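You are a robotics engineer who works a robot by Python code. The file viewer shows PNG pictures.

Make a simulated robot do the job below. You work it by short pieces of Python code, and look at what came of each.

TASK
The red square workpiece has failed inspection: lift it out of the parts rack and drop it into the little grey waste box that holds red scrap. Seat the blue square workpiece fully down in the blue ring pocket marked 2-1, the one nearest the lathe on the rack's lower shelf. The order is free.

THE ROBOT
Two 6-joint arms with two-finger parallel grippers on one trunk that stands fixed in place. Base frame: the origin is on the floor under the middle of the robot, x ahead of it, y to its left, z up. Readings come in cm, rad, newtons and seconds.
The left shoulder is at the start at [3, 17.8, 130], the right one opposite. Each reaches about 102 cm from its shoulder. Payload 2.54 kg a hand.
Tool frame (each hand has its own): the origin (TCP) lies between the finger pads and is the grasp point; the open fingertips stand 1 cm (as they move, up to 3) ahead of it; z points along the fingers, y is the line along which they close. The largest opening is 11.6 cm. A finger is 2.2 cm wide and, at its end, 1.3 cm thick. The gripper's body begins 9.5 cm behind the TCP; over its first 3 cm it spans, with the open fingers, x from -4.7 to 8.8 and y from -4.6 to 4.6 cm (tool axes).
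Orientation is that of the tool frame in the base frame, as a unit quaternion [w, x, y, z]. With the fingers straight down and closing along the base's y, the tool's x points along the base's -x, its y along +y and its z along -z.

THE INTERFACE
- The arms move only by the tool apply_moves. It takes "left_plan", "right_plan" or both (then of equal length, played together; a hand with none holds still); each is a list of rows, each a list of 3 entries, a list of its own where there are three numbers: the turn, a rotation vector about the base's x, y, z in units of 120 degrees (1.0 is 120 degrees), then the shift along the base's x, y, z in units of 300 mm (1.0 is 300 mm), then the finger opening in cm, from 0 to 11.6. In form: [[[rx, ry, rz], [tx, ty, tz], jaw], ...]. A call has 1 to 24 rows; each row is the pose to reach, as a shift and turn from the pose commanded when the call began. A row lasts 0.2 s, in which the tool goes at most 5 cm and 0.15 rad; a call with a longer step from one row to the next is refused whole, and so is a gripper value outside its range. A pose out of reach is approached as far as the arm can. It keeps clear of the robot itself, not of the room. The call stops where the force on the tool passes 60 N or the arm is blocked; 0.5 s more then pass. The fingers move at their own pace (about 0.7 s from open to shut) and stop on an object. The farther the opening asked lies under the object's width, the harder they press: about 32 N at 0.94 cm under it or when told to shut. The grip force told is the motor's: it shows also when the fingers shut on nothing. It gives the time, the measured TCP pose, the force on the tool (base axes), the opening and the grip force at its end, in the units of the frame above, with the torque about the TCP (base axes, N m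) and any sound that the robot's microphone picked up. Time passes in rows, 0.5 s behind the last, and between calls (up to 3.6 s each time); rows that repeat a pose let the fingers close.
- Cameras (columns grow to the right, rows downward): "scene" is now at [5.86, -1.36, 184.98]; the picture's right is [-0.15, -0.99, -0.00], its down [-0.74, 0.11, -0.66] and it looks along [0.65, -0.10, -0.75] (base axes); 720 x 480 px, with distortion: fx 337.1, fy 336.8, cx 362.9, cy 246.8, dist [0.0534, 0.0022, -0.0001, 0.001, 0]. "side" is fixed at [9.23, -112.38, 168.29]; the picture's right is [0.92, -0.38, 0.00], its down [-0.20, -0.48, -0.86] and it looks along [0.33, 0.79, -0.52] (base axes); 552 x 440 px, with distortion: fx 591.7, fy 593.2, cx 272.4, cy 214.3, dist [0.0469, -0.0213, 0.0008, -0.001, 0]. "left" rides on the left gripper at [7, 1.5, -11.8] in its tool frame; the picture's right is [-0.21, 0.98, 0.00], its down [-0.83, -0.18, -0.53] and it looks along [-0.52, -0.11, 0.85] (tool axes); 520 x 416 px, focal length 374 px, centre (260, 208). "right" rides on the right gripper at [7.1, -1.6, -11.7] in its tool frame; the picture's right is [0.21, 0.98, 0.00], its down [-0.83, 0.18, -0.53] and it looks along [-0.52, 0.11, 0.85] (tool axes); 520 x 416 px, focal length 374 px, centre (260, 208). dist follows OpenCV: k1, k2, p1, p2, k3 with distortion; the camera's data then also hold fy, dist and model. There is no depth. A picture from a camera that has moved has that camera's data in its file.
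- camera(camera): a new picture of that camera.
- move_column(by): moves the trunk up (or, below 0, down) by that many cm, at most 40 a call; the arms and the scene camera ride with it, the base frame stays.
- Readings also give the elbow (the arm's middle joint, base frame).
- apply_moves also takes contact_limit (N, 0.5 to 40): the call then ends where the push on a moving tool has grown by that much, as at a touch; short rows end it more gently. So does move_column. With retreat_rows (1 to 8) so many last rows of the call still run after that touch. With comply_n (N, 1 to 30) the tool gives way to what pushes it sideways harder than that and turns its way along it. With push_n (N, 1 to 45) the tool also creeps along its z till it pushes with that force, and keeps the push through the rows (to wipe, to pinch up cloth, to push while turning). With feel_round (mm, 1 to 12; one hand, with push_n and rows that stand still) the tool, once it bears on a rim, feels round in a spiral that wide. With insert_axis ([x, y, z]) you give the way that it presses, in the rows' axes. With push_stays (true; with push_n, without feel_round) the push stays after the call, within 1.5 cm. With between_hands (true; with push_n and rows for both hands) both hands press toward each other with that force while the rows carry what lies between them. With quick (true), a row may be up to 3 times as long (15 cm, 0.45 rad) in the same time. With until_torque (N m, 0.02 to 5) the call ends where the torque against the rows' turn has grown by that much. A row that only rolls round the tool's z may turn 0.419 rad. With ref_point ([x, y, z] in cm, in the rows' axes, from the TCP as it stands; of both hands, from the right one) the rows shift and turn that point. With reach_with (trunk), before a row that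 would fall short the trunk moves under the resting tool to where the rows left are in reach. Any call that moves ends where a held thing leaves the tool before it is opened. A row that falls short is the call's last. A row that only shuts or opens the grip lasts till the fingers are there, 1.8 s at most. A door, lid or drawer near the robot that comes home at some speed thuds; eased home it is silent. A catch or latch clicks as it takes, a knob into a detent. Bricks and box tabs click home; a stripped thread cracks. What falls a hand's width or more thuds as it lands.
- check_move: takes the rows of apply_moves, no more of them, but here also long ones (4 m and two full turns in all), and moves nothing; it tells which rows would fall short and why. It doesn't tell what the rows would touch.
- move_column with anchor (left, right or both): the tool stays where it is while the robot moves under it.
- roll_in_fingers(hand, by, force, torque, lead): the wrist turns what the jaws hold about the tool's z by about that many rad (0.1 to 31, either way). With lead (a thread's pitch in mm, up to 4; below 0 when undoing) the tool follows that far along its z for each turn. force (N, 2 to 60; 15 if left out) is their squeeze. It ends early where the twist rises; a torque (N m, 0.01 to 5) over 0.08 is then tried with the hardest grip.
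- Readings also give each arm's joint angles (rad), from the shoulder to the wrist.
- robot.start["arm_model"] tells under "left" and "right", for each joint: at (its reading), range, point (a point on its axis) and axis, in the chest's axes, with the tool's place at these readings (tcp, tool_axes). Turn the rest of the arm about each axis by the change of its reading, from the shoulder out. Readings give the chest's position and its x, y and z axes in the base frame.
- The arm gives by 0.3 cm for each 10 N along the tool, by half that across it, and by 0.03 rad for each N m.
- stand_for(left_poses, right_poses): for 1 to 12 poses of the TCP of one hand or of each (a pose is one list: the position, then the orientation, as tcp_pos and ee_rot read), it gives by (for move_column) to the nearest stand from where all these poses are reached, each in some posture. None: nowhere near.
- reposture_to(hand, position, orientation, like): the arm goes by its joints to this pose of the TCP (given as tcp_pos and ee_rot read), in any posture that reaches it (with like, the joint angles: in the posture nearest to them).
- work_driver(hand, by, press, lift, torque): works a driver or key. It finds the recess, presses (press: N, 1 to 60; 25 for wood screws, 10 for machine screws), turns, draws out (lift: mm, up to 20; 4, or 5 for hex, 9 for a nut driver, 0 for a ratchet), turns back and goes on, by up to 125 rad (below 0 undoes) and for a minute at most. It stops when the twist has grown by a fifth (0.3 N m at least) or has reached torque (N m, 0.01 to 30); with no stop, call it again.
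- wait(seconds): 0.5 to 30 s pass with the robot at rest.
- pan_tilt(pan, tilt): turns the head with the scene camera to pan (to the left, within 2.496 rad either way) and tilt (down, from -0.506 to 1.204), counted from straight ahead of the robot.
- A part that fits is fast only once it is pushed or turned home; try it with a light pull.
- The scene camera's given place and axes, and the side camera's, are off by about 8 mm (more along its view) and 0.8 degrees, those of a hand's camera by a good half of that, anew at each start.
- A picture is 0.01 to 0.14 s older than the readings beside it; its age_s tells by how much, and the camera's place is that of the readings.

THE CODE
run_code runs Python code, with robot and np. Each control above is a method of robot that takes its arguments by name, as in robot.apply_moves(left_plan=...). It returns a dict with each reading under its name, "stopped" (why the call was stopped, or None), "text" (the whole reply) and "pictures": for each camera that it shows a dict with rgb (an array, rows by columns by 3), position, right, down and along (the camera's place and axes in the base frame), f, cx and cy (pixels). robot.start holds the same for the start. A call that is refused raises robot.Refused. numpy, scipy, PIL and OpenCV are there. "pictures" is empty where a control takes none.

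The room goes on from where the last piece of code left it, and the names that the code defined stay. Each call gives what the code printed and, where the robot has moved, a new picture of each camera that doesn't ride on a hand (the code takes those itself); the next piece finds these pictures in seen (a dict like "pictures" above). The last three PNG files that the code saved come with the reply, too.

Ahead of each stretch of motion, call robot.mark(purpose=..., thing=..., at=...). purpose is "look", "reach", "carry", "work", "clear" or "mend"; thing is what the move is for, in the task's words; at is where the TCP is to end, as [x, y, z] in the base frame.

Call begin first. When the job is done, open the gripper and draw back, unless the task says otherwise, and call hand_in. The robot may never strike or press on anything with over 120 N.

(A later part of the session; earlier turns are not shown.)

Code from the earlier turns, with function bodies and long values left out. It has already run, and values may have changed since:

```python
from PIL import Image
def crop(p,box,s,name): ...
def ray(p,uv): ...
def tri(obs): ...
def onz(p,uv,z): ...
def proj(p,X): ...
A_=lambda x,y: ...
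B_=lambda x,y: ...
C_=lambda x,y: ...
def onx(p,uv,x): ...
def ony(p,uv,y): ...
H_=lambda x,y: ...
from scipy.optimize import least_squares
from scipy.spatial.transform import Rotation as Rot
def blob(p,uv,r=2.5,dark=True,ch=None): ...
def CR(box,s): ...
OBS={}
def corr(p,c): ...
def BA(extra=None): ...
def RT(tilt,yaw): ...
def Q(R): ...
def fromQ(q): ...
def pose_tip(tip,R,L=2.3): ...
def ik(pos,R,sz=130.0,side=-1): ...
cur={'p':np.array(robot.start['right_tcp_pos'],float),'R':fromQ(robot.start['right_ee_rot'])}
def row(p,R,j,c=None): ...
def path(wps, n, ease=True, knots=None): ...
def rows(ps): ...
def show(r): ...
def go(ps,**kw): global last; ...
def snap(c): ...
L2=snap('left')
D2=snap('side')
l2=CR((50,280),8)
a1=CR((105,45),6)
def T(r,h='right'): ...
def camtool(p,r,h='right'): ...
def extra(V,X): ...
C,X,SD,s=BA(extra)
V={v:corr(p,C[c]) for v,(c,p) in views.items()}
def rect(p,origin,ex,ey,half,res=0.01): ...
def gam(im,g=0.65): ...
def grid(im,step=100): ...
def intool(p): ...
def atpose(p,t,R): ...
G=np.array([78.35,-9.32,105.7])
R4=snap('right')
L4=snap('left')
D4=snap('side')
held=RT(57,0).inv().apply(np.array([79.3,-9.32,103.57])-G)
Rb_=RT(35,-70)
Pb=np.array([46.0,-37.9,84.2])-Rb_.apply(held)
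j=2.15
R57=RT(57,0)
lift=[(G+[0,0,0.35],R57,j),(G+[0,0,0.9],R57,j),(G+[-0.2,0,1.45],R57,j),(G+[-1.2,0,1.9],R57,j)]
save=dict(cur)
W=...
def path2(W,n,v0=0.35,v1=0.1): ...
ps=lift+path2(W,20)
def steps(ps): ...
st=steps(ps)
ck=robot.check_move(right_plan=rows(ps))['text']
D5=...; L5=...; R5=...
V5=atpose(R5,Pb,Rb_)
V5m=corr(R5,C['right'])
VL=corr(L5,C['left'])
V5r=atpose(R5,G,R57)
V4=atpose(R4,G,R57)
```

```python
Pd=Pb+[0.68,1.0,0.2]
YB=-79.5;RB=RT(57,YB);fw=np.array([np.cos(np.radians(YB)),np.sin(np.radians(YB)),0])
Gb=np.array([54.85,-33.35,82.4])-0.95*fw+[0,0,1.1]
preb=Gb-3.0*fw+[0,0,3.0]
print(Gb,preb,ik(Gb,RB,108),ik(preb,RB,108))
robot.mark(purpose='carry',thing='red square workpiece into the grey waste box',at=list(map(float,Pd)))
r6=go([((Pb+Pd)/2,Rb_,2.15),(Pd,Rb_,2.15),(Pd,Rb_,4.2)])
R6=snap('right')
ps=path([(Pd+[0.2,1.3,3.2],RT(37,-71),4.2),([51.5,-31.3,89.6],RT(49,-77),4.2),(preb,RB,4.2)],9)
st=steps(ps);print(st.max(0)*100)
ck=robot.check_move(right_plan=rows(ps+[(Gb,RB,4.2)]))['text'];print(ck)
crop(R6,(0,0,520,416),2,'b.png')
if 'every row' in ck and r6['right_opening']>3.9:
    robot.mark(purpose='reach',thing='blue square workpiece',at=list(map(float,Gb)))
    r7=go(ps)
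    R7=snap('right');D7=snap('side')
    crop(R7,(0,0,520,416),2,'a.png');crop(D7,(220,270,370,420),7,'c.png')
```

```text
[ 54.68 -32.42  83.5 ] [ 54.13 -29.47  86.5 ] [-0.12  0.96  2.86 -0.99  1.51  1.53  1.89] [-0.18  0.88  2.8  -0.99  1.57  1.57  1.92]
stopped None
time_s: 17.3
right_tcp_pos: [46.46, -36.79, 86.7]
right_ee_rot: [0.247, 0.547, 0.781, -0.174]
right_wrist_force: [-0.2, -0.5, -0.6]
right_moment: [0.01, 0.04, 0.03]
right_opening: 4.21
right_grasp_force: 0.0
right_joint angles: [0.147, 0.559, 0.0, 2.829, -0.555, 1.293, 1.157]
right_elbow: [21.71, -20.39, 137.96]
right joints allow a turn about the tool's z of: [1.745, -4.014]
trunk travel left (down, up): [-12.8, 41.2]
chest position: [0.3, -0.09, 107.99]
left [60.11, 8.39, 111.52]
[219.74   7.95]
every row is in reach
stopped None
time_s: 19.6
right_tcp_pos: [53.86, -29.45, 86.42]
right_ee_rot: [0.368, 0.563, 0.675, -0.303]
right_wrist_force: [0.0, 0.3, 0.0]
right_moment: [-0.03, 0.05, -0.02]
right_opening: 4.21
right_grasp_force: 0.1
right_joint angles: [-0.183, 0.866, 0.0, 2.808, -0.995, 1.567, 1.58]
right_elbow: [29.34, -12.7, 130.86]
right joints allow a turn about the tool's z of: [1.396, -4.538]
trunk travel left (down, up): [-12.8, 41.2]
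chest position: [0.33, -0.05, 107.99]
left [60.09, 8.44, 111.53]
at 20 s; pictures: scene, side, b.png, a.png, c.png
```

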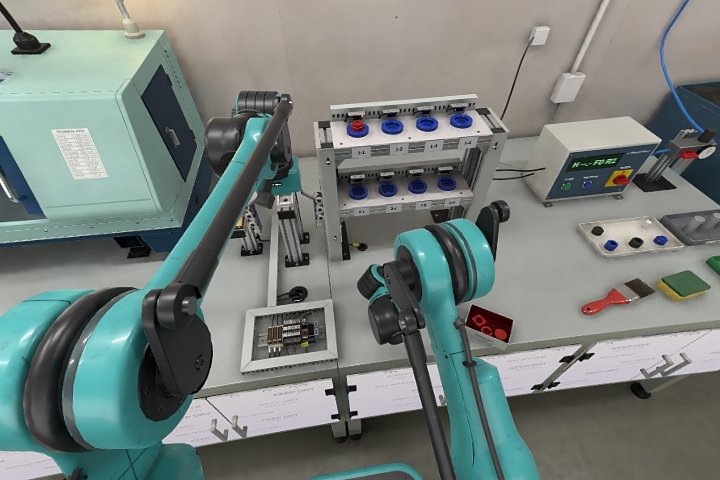

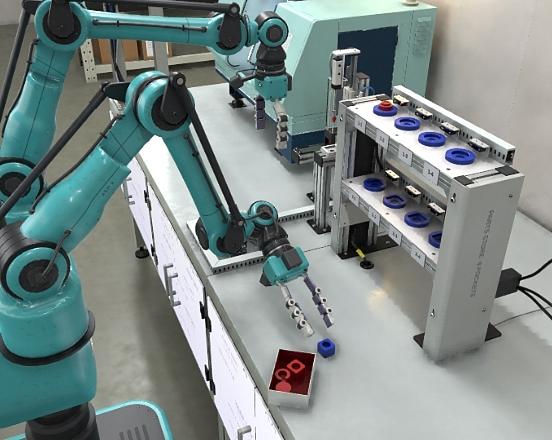

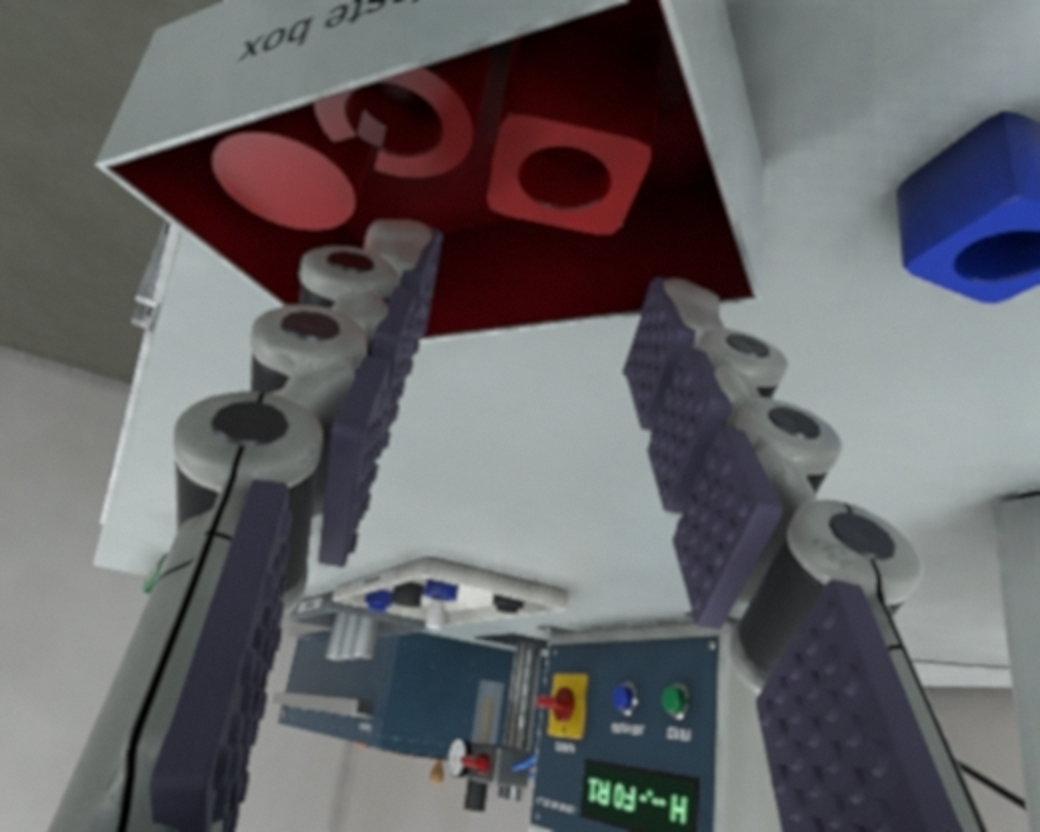

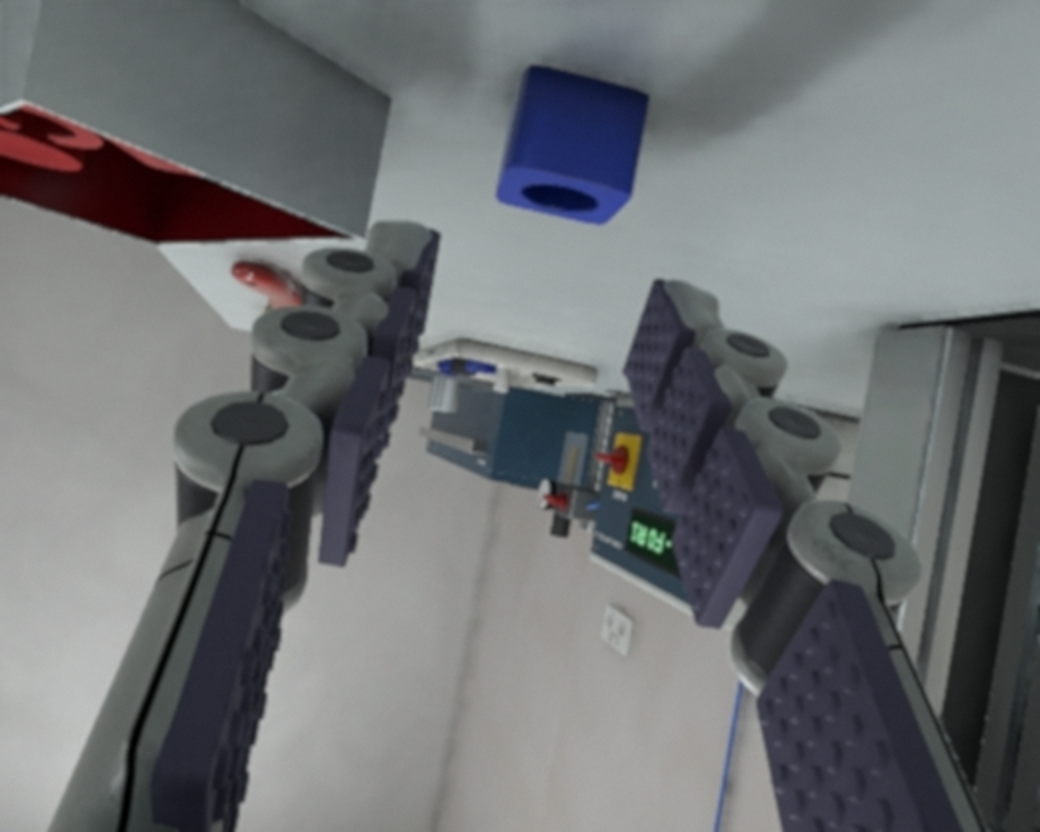

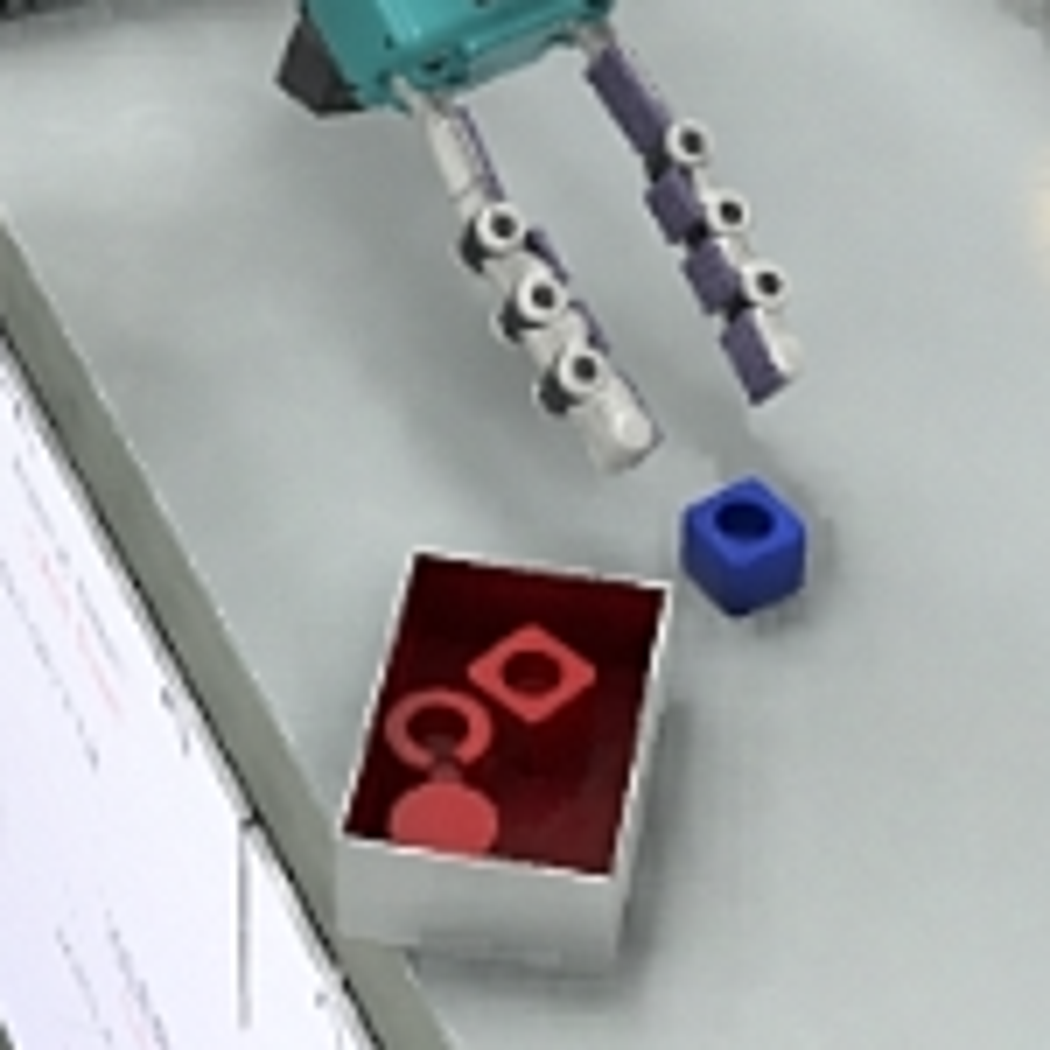

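```python
from scipy.spatial import ConvexHull
from scipy.ndimage import map_coordinates
def rsq(w=2.8,rc=0.3):
    o=[]
    for i,(sx,sy) in enumerate([(1,1),(-1,1),(-1,-1),(1,-1)]):
        for a in np.linspace(0,np.pi/2,7)+i*np.pi/2: o.append([sx*(w/2-rc)+rc*np.cos(a),sy*(w/2-rc)+rc*np.sin(a)])
    return np.array(o)
def prism(top,R,w=2.8,h=2.2,rc=0.3):
    o=rsq(w,rc);return np.array(top)+R.apply(np.r_[np.c_[o,np.zeros(len(o))],np.c_[o,-h*np.ones(len(o))]])
def edgepts(p,uv,ch=lambda im:im[...,1],rng=4):
    g=ch(np.asarray(p['rgb']).astype(float));hl=ConvexHull(uv);Pn=uv[hl.vertices];out=[]
    L=np.r_[0,np.cumsum(np.linalg.norm(np.roll(Pn,-1,0)-Pn,axis=1))]
    for s_ in np.arange(0,L[-1],1.0):
        i=np.searchsorted(L,s_,'right')-1;a,b=Pn[i],Pn[(i+1)%len(Pn)];d=(b-a)/np.linalg.norm(b-a);q=a+d*(s_-L[i]);n=np.array([d[1],-d[0]])
        t=np.arange(-rng,rng+.01,0.1);pp=q+t[:,None]*n
        if pp[:,0].max()>g.shape[1]-1 or pp.min()<0: continue
        v=map_coordinates(g,[pp[:,1],pp[:,0]],order=3);gr=np.gradient(v);k=gr.argmax()
        if 2<k<len(t)-3: out.append(pp[k])
    return np.array(out)
def hulld(uv,E):
    eq=ConvexHull(uv).equations;return (E@eq[:,:2].T+eq[:,2]).max(1)
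V7=atpose(R7,preb,RB);V6=atpose(R6,Pd,Rb_)
Rz=lambda a:Rot.from_euler('z',a,degrees=True)
for nm,vs in {'7':[V7],'6+7':[V6,V7]}.items():
    x=np.array([55.0,-33.35,82.45,10.5,2.2,0.3,2.8])
    for it in range(3):
        mod=lambda x:prism(x[:3],Rz(x[3]),x[6],x[4],x[5])
        E=[edgepts(v,proj(v,mod(x)),rng=6 if it==0 else 3) for v in vs]
        s_=least_squares(lambda x:np.r_[np.concatenate([hulld(proj(v,mod(x)),e) for v,e in zip(vs,E)]),(x[6]-2.8)*(1000 if len(vs)==1 else 1)],x,loss='soft_l1',f_scale=0.3,diff_step=1e-5);x=s_.x
    print(nm,x,np.std(s_.fun))
print('box1',tri([(V6,H_(754,298)),(V7,H_(364,238))]))
print('hole',tri([(V7,H_(560,198)),(V['R1'],OBS['blue']['R1'])]))
```

```text
7 [ 55.23 -33.74  82.1    9.16   2.22   0.4    2.8 ] 0.41348350762232483
6+7 [ 55.14 -33.4   82.22   9.83   2.18   0.35   2.74] 0.7593256393638873
box1 (array([ 51.19, -36.3 ,  83.58]), [0.006817411083229162, 0.006817411083232101])
hole (array([ 55.03, -33.37,  82.17]), [0.10687619066712524, 0.1068761906671328])
at 20 s; pictures: none, as the robot has not moved
```

```python
YB=-80.2;RB=RT(57,YB);fw=np.array([np.cos(np.radians(YB)),np.sin(np.radians(YB)),0])
Gb=np.array([55.14,-33.45,82.2])-0.9*fw+[0,0,1.08]
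robot.mark(purpose='reach',thing='blue square workpiece',at=list(map(float,Gb)))
ps=path([(Gb,RB,4.2)],6)+[(Gb,RB,2.15)]
r8=go(ps)
R8=snap('right');D8=snap('side')
crop(R8,(0,0,520,416),2,'a.png');crop(D8,(220,270,370,420),7,'c.png')
V8r=atpose(R8,G,R57)
Image.fromarray(np.hstack([grid(gam(rect(v,[77.8,-9.32,103.6],[0,-1,0],[0,0,-1],2.5,0.00833)),120) for v in (V8r,V5r)])).save('b.png')
```

```text
stopped None
time_s: 21.8
right_tcp_pos: [54.92, -32.47, 83.16]
right_ee_rot: [0.365, 0.566, 0.673, -0.305]
right_wrist_force: [-0.5, -0.2, -0.4]
right_moment: [-0.03, -0.01, 0.0]
right_opening: 2.79
right_grasp_force: 18.4
right_joint angles: [-0.115, 0.965, 0.0, 2.854, -0.993, 1.52, 1.545]
right_elbow: [32.01, -14.4, 128.61]
right joints allow a turn about the tool's z of: [1.396, -4.538]
trunk travel left (down, up): [-12.8, 41.2]
chest position: [0.34, -0.06, 107.99]
left [60.11, 8.43, 111.52]
at 22 s; pictures: scene, side, a.png, c.png, b.png
```

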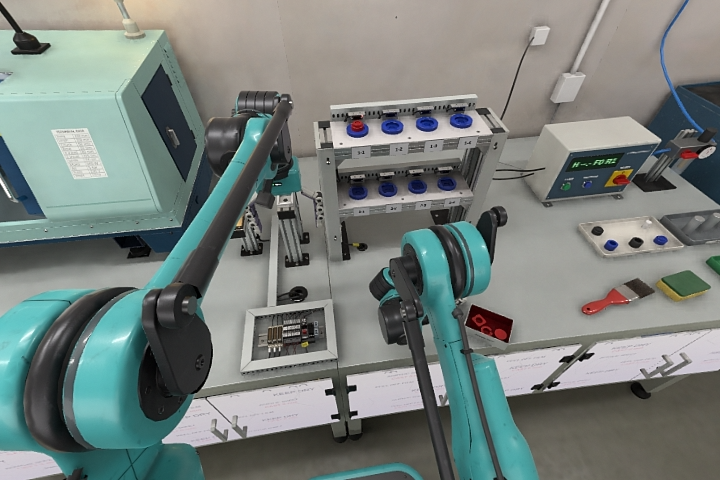

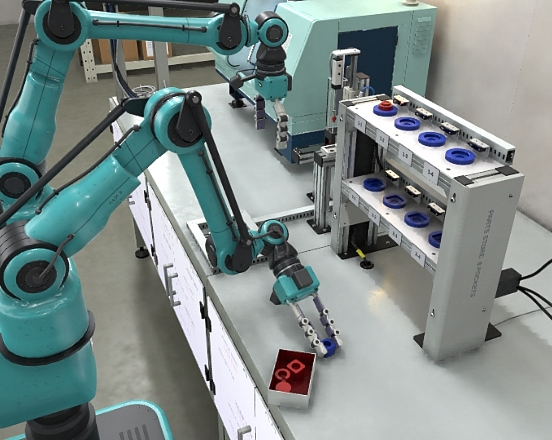

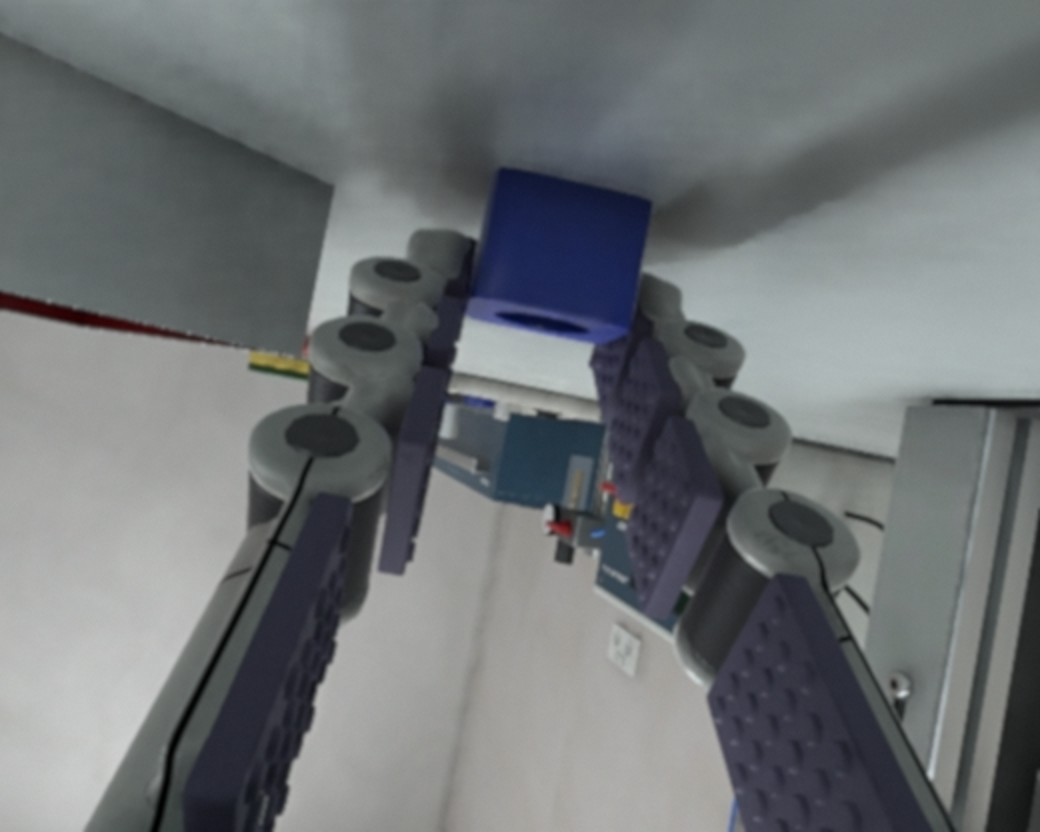

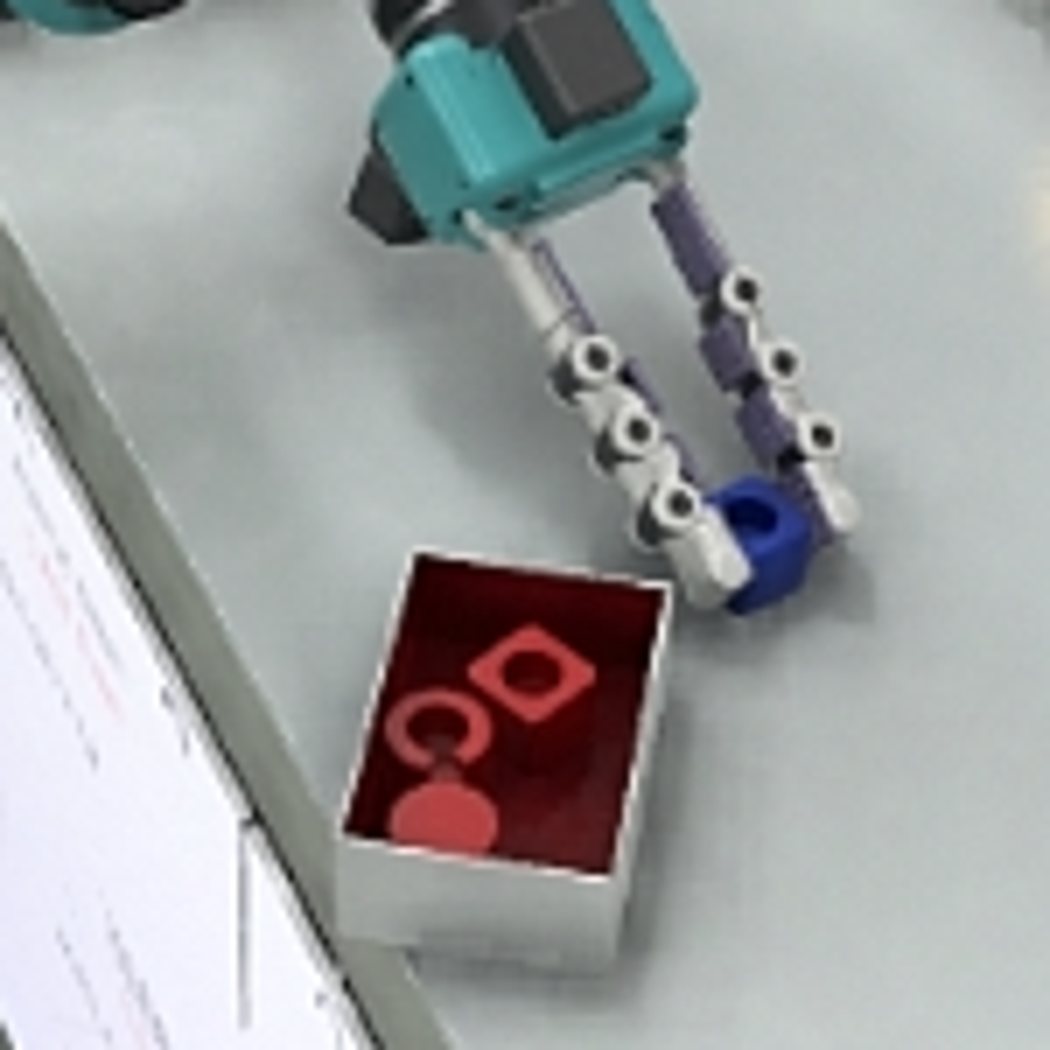

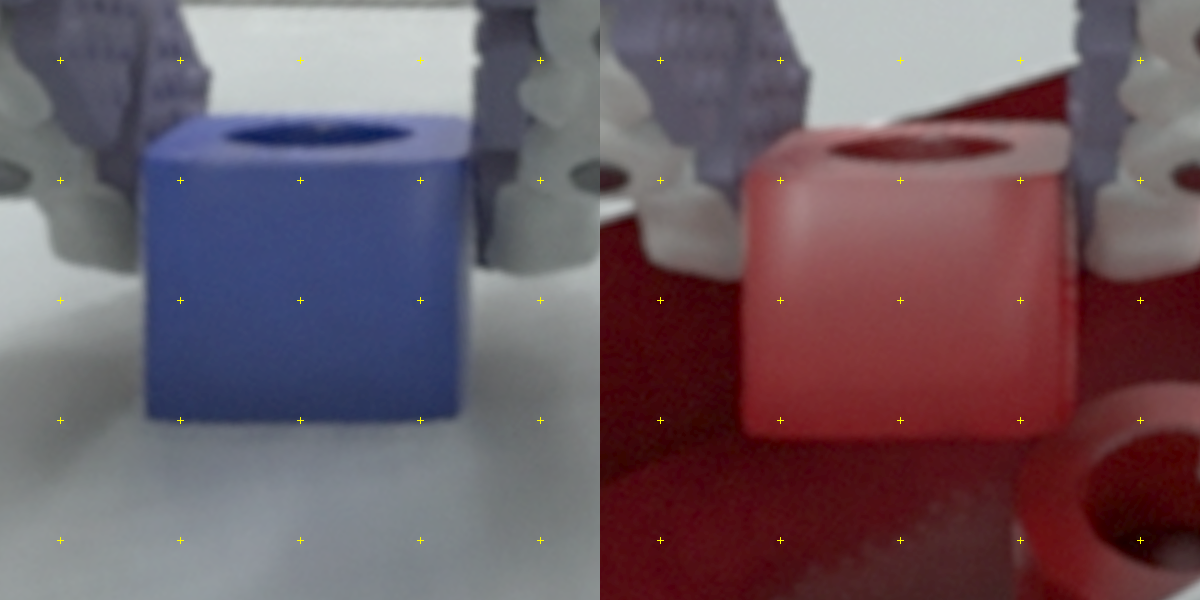

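```python
# in-hand place of both pieces from side camera + hand camera
c7=CR((220,270),7)
def inhand(Dp,Rp,t,R,kn,holeD,holeR):
    q=dict(corr(Dp,C['side']));q['position']=R.inv().apply(q['position']-t)
    for k in ('right','down','along'): q[k]=R.inv().apply(q[k])
    K=[onx(intool(Rp),blob(Rp,H_(*u),r_),1.2) for u,r_ in [((322,435),20),((367,336),16),((397,271),13),((800,522),19),((743,410),15),((706,335),13)]]
    K=np.array(K)*[-1,1,1]
    uv=np.array([blob(Dp,c7(*u),1.9) for u in kn]);d=uv-proj(q,K);print('knuckle res',d.mean(0),d.std(0))
    Y,e=tri([(q,np.array(c7(*holeD))-d[[2,5]].mean(0)),(intool(Rp),H_(*holeR))]);print(R57.apply(Y),e)
inhand(D5,R5,Pb,Rb_,[(420,497),(456,578),(492,657),(565,401),(596,481),(629,561)],(545,648),(541,316))
inhand(D8,R8,Gb,RB,[(597,358),(638,430),(680,503),(744,290),(784,361),(823,436)],(748,517),(542,322))
j=2.15
Hv=G+[-0.1,0,0.95]
W=[(Gb+[0,0.6,4.0],RB,j),([58.5,-22,99.5],RT(57,-42),j),([66,-11.3,107.2],RT(57,-7),j),([72.5,-9.35,107.9],R57,j),(Hv+[-1.2,0,0.6],R57,j),(Hv,R57,j)]
ps=path2(W,22,v0=0.15,v1=0.08);st=steps(ps);print(st.max(0)*100)
ck=robot.check_move(right_plan=rows(ps))['text'];print(ck)
print('wrist y max',max((p-24.5*R.apply([0,0,1]))[1] for p,R,_ in ps))
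if 'every row' in ck and st[:,0].max()<5 and st[:,1].max()<0.15:
    robot.mark(purpose='carry',thing='blue square workpiece to pocket 2-1',at=list(map(float,G+[-0.1,0,-0.1])))
    r9=go(ps)
    R9=snap('right');L9=snap('left');D9=snap('side')
    crop(R9,(150,10,400,210),5,'a.png');crop(L9,(50,280,170,416),8,'b.png');crop(D9,(290,115,410,215),10,'c.png')
```

```text
knuckle res [-1.47 -1.01] [0.39 2.2 ]
[ 1.49 -0.08 -1.23] [0.14345139219916767, 0.14345139219916825]
knuckle res [-0.7   0.16] [0.18 0.17]
[ 0.69 -0.01 -0.92] [0.0034362081718182654, 0.0034362081718206225]
[329.69  14.11]
every row is in reach
wrist y max -8.146966478583314
stopped None
time_s: 26.7
right_tcp_pos: [78.26, -9.14, 106.55]
right_ee_rot: [0.478, 0.001, 0.878, 0.0]
right_wrist_force: [0.5, 0.3, 0.4]
right_moment: [0.01, 0.01, -0.02]
right_opening: 2.79
right_grasp_force: 18.7
right_joint angles: [-0.157, 0.531, 0.0, 2.166, -0.239, 0.592, 0.286]
right_elbow: [20.51, -14.74, 138.47]
right joints allow a turn about the tool's z of: [2.618, -3.316]
trunk travel left (down, up): [-12.8, 41.2]
chest position: [0.43, 0.02, 107.81]
left [60.12, 8.45, 111.5]
at 27 s; pictures: scene, side, a.png, b.png, c.png
```

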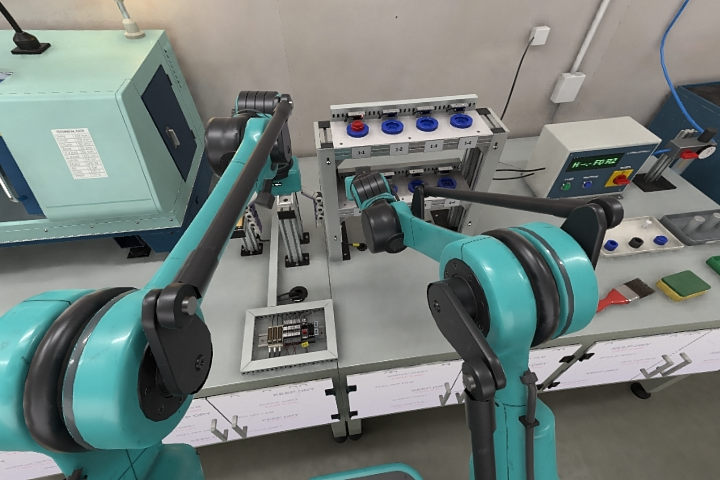

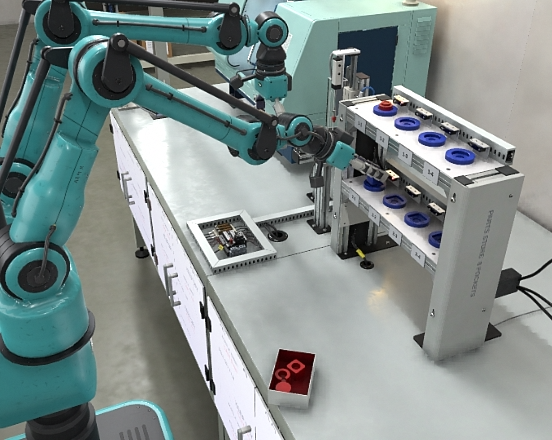

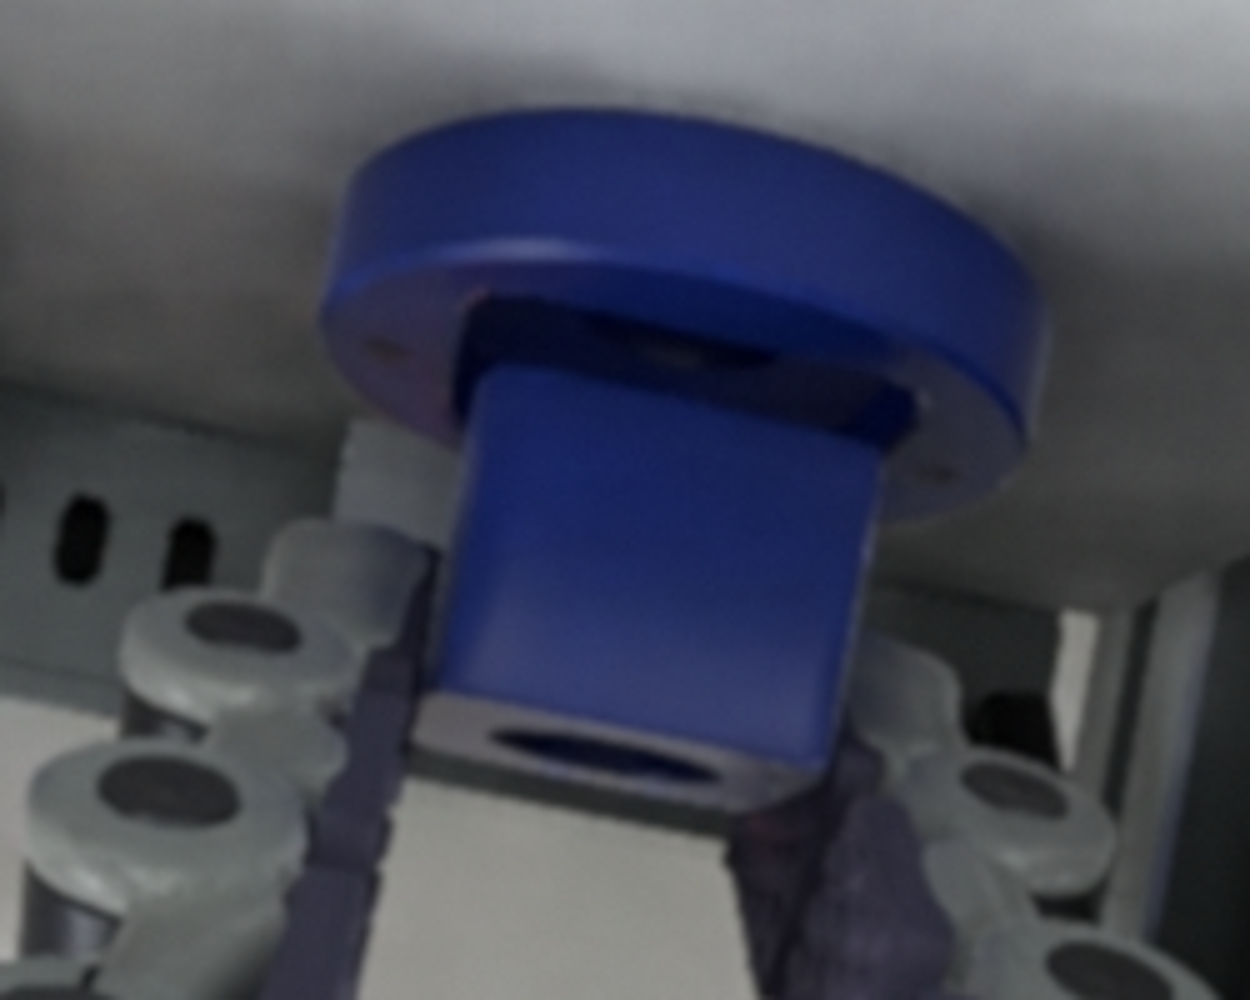

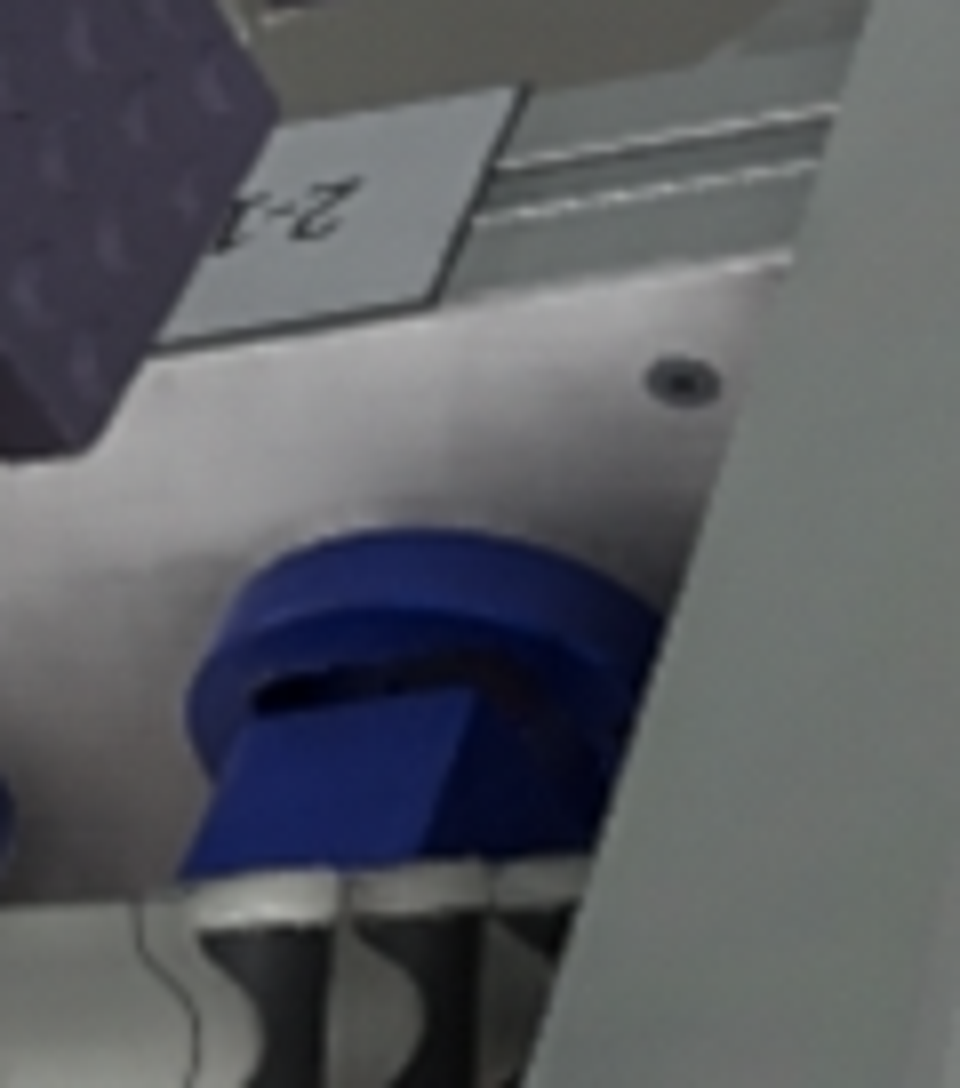

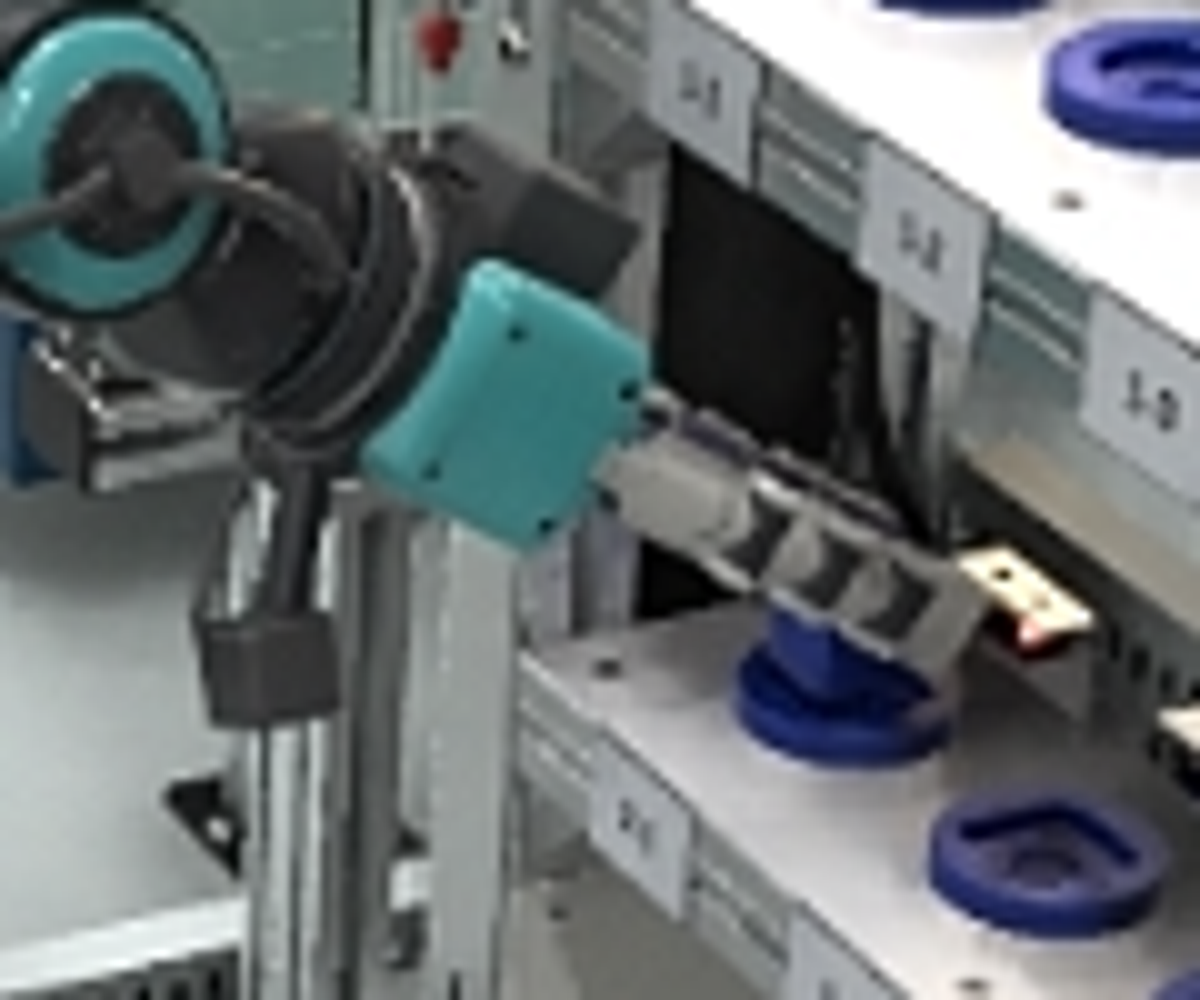

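```python
VL2=V['L2']
def likeL2(L):
    q=dict(VL2);q['rgb']=L['rgb'];d=np.array(blob(L,OBS['screw lo L']['L2'],5.5))-OBS['screw lo L']['L2'];q['cx']=VL2['cx']+d[0];q['cy']=VL2['cy']+d[1];return q
ex=np.array([-0.6,-0.8,0])
top=[grid(gam(rect(likeL2(L),[79.2,-9.32,103.8],ex,[0,0,-1],3.0,0.015),0.45),67) for L in (L2,L4,L9)]
ex2=np.array([0.83,-0.56,0])
def likeD(Dp): q=dict(V['D']);q['rgb']=Dp['rgb'];return q
bot=[grid(gam(rect(likeD(L),[79.2,-9.32,103.8],ex2,[0,0,-1],3.0,0.015),0.45),67) for L in (D2,D4,D9)]
Image.fromarray(np.vstack([np.hstack(top),np.hstack(bot)])).save('a.png')
V9=atpose(R9,Hv,R57)
Image.fromarray(np.hstack([grid(gam(rect(v,[77.8,-9.32,103.6],[0,-1,0],[0,0,-1],2.5,0.00833),0.5),120) for v in (V4,V9)])).save('b.png')
```

```text
at 27 s; pictures: a.png, b.png
```

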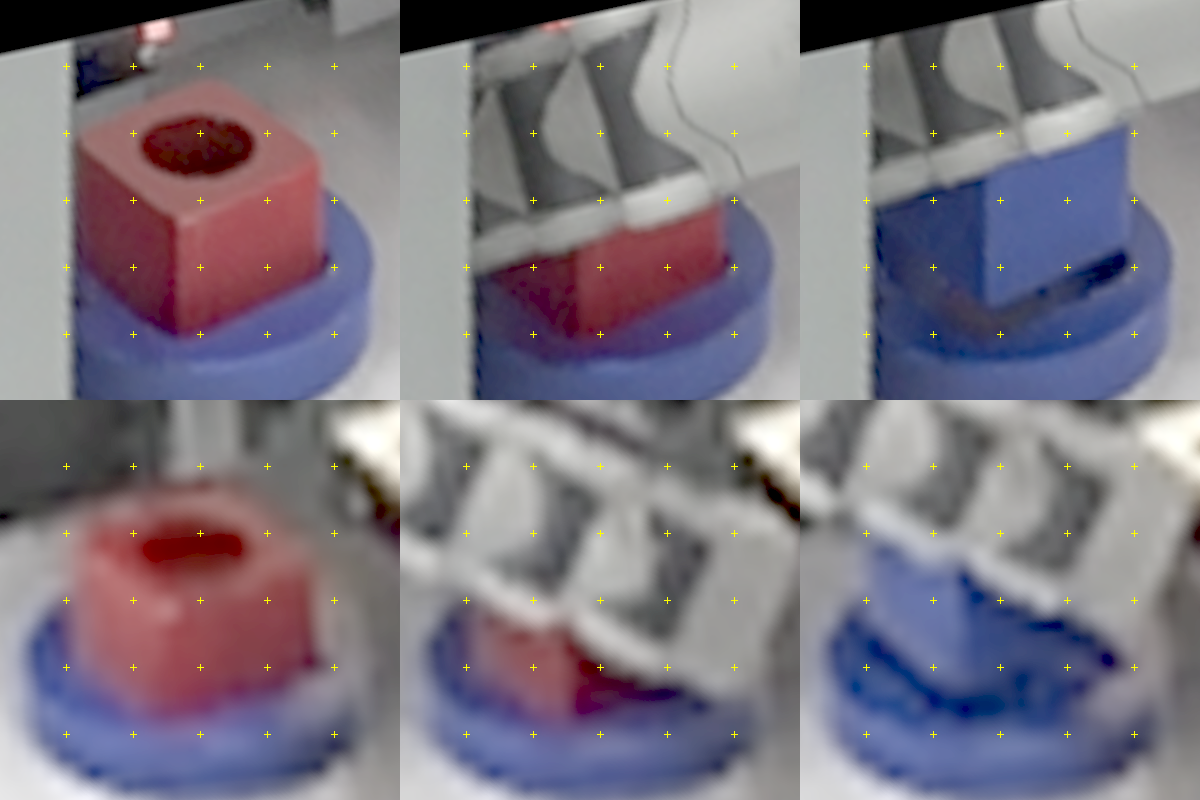

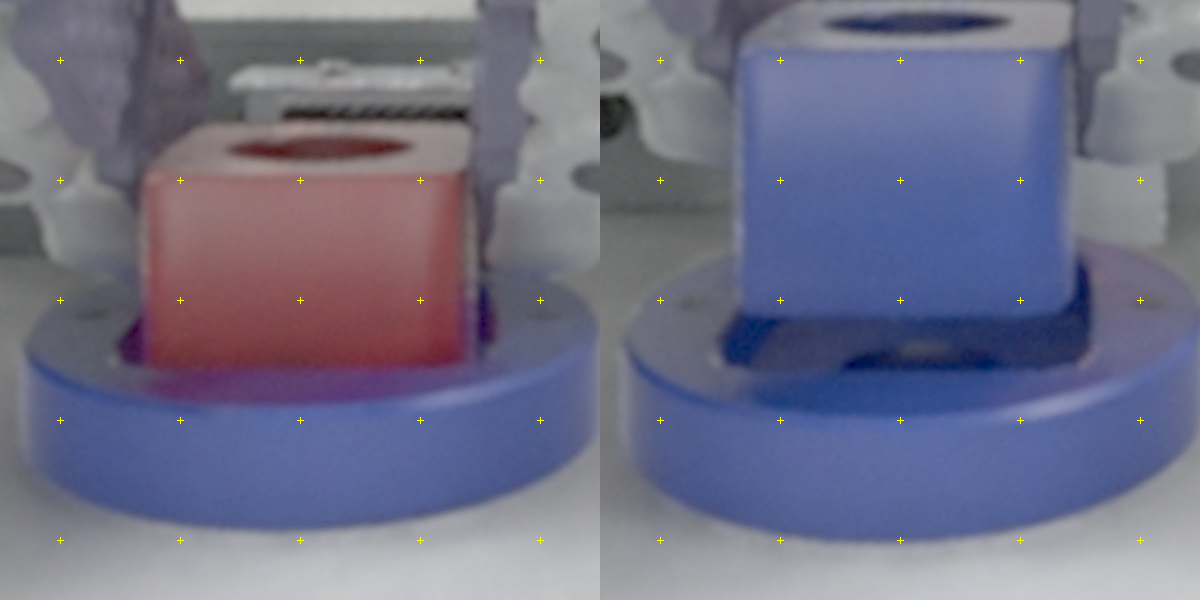

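```python
q5=likeL2(L5)
for z in (103.0,103.1,103.2):
    a=onz(q5,l2(262,782),z);b=onz(q5,l2(632,728),z);print(z,a,b,(a+b)/2,((a+b)/2-[79.2,-9.32,0])@ex)
h=onz(VL2,l2(386,892),104.65);print('red',h,(h-[79.2,-9.32,0])@ex)
q9=likeL2(L9)
ims=[grid(gam(rect(q5,[79.2,-9.32,103.05],[0,-1,0],[-1,0,0],2.5,0.0125),0.45),80),grid(gam(rect(VL2,[79.2,-9.32,104.65],[0,-1,0],[-1,0,0],2.5,0.0125),0.45),80),grid(gam(rect(q9,[79.2,-9.32,103.47],[0,-1,0],[-1,0,0],2.5,0.0125),0.45),80)]
Image.fromarray(np.hstack(ims)).save('a.png')
```

```text
103.0 [ 79.28 -11.44 103.  ] [ 79.3   -7.16 103.  ] [ 79.29  -9.3  103.  ] -0.06997986427799817
103.1 [ 79.15 -11.33 103.1 ] [ 79.17  -7.07 103.1 ] [ 79.16  -9.2  103.1 ] -0.069384743466766
103.2 [ 79.02 -11.22 103.2 ] [ 79.04  -6.98 103.2 ] [ 79.03  -9.1  103.2 ] -0.06878962265552674
red [ 79.14  -9.24 104.65] -0.02830290440666659
at 27 s; pictures: a.png
```

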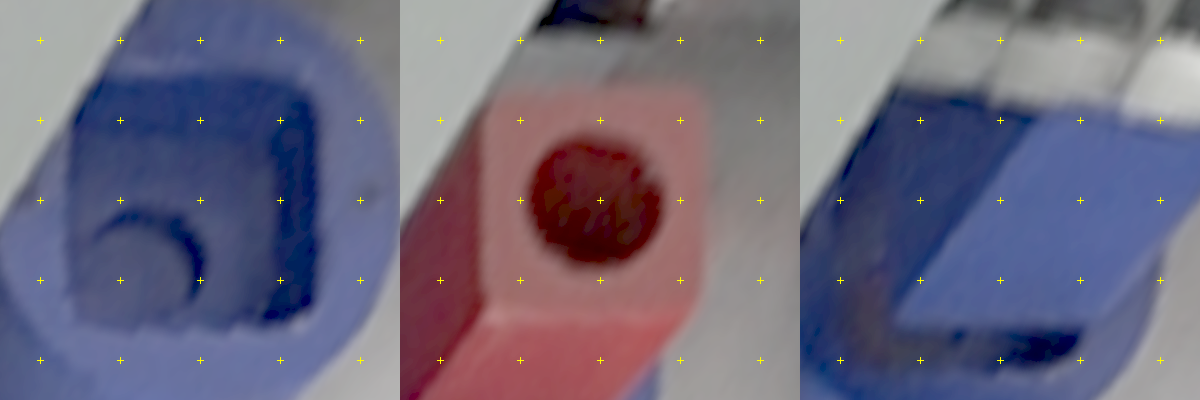

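```python
j=2.15
ps=[(Hv+[0.2,-0.01,dz],R57,j) for dz in (-0.15,-0.35,-0.55,-0.75,-0.9,-1.02,-1.1,-1.17,-1.24,-1.31)]
robot.mark(purpose='carry',thing='blue square workpiece down into pocket 2-1',at=list(map(float,Hv+[0.2,0,-1.1])))
r10=go(ps,contact_limit=5)
R10=snap('right');L10=snap('left');D10=snap('side')
V10=atpose(R10,Hv+[0.2,-0.01,-1.07],R57)
Image.fromarray(np.hstack([grid(gam(rect(v,[77.8,-9.32,103.6],[0,-1,0],[0,0,-1],2.5,0.00833),0.5),120) for v in (V4,V10)])).save('b.png')
Image.fromarray(np.hstack([grid(gam(rect(likeL2(L),[79.2,-9.32,103.8],ex,[0,0,-1],3.0,0.015),0.45),67) for L in (L2,L4,L10)])).save('a.png')
```

```text
stopped stopped in row 10 (right hand): the force on the tool changed by as much as was asked; the commanded pose now lies on the row's line, as far along as the tool got
time_s: 29.4
right_tcp_pos: [78.19, -9.34, 105.51]
right_ee_rot: [0.479, 0.001, 0.878, -0.001]
right_wrist_force: [-0.7, 0.3, -0.9]
right_moment: [-0.01, -0.01, 0.0]
right_opening: 2.79
right_grasp_force: 19.6
right_joint angles: [-0.157, 0.552, 0.0, 2.194, -0.239, 0.588, 0.286]
right_elbow: [21.34, -14.95, 138.39]
right joints allow a turn about the tool's z of: [2.618, -3.316]
trunk travel left (down, up): [-12.9, 41.1]
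chest position: [0.41, 0.02, 107.81]
stopped in row 10 (right hand): the force on the tool changed by as much as was asked; the commanded pose now lies on the row's line, as far along as the tool got
left [60.12, 8.45, 111.51]
at 29 s; pictures: scene, side, b.png, a.png
```

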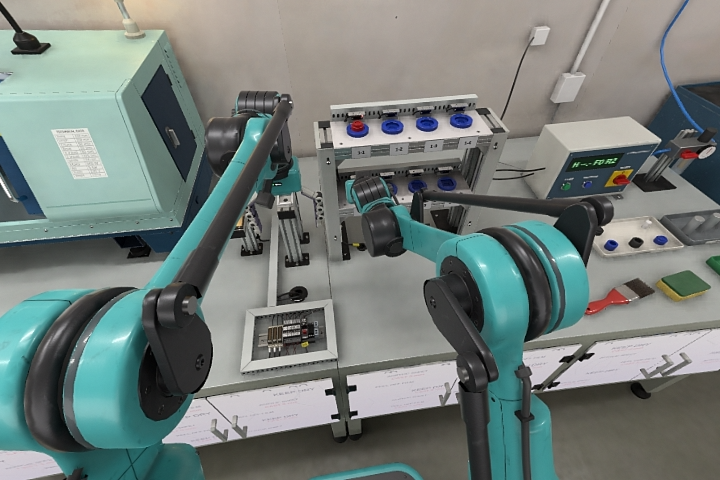

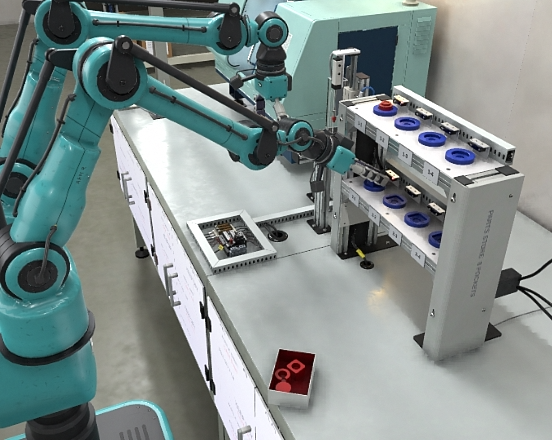

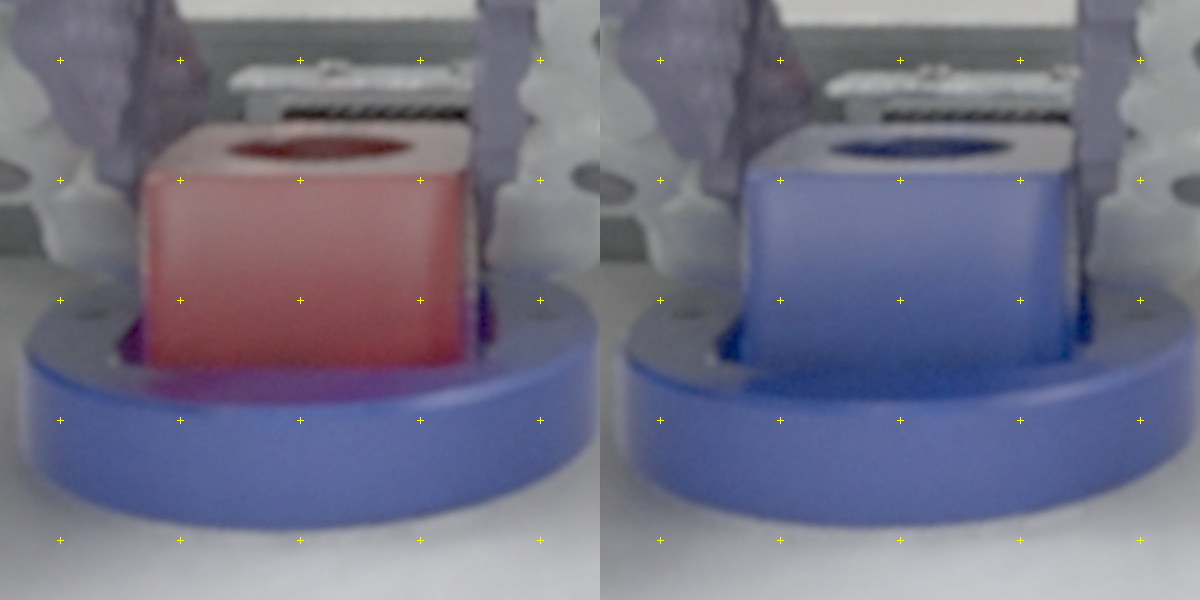

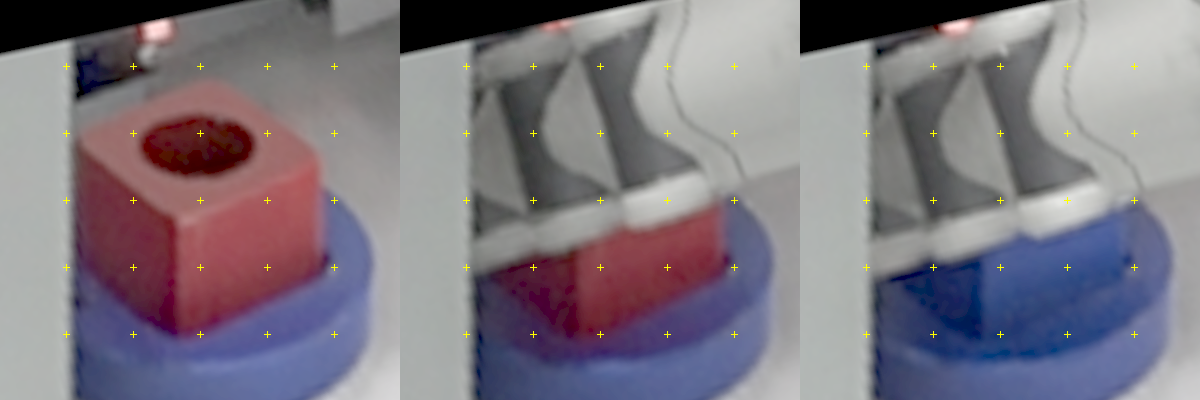

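```python
p0=cur['p'].copy();Rc=cur['R'];end=np.array([60.0,-11.5,113.0])
robot.mark(purpose='clear',thing='blue square workpiece in pocket 2-1',at=list(map(float,end)))
cur['j']=4.5
ps=[(p0,Rc,4.5)]+path([(p0+[-2.5,0,1.6],Rc,4.5),(p0+[-10,0,4.6],Rc,4.5),(end,Rc,4.5)],10)
r11=go(ps)
R11=snap('right');L11=snap('left');D11=snap('side');S11=snap('scene')
Image.fromarray(np.vstack([np.hstack([grid(gam(rect(likeL2(L),[79.2,-9.32,103.8],ex,[0,0,-1],3.0,0.012),0.45),83) for L in (L2,L11)]),np.hstack([grid(gam(rect(likeD(L),[79.2,-9.32,103.8],ex2,[0,0,-1],3.0,0.012),0.45),83) for L in (D2,D11)])])).save('a.png')
crop(R11,(0,0,520,416),2,'b.png');crop(D11,(250,320,370,420),8,'c.png')
```

```text
stopped None
time_s: 32.3
right_tcp_pos: [60.26, -11.4, 112.96]
right_ee_rot: [0.478, 0.0, 0.878, 0.001]
right_wrist_force: [1.4, 0.6, -0.7]
right_moment: [0.0, 0.0, 0.0]
right_opening: 4.51
right_grasp_force: 0.0
right_joint angles: [-0.175, -0.028, 0.0, 2.115, -0.264, 0.593, 0.316]
right_elbow: [2.03, -18.04, 143.54]
right joints allow a turn about the tool's z of: [2.618, -3.316]
trunk travel left (down, up): [-12.9, 41.1]
chest position: [0.42, -0.05, 107.98]
left [60.13, 8.44, 111.5]
at 32 s; pictures: scene, side, a.png, b.png, c.png
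```

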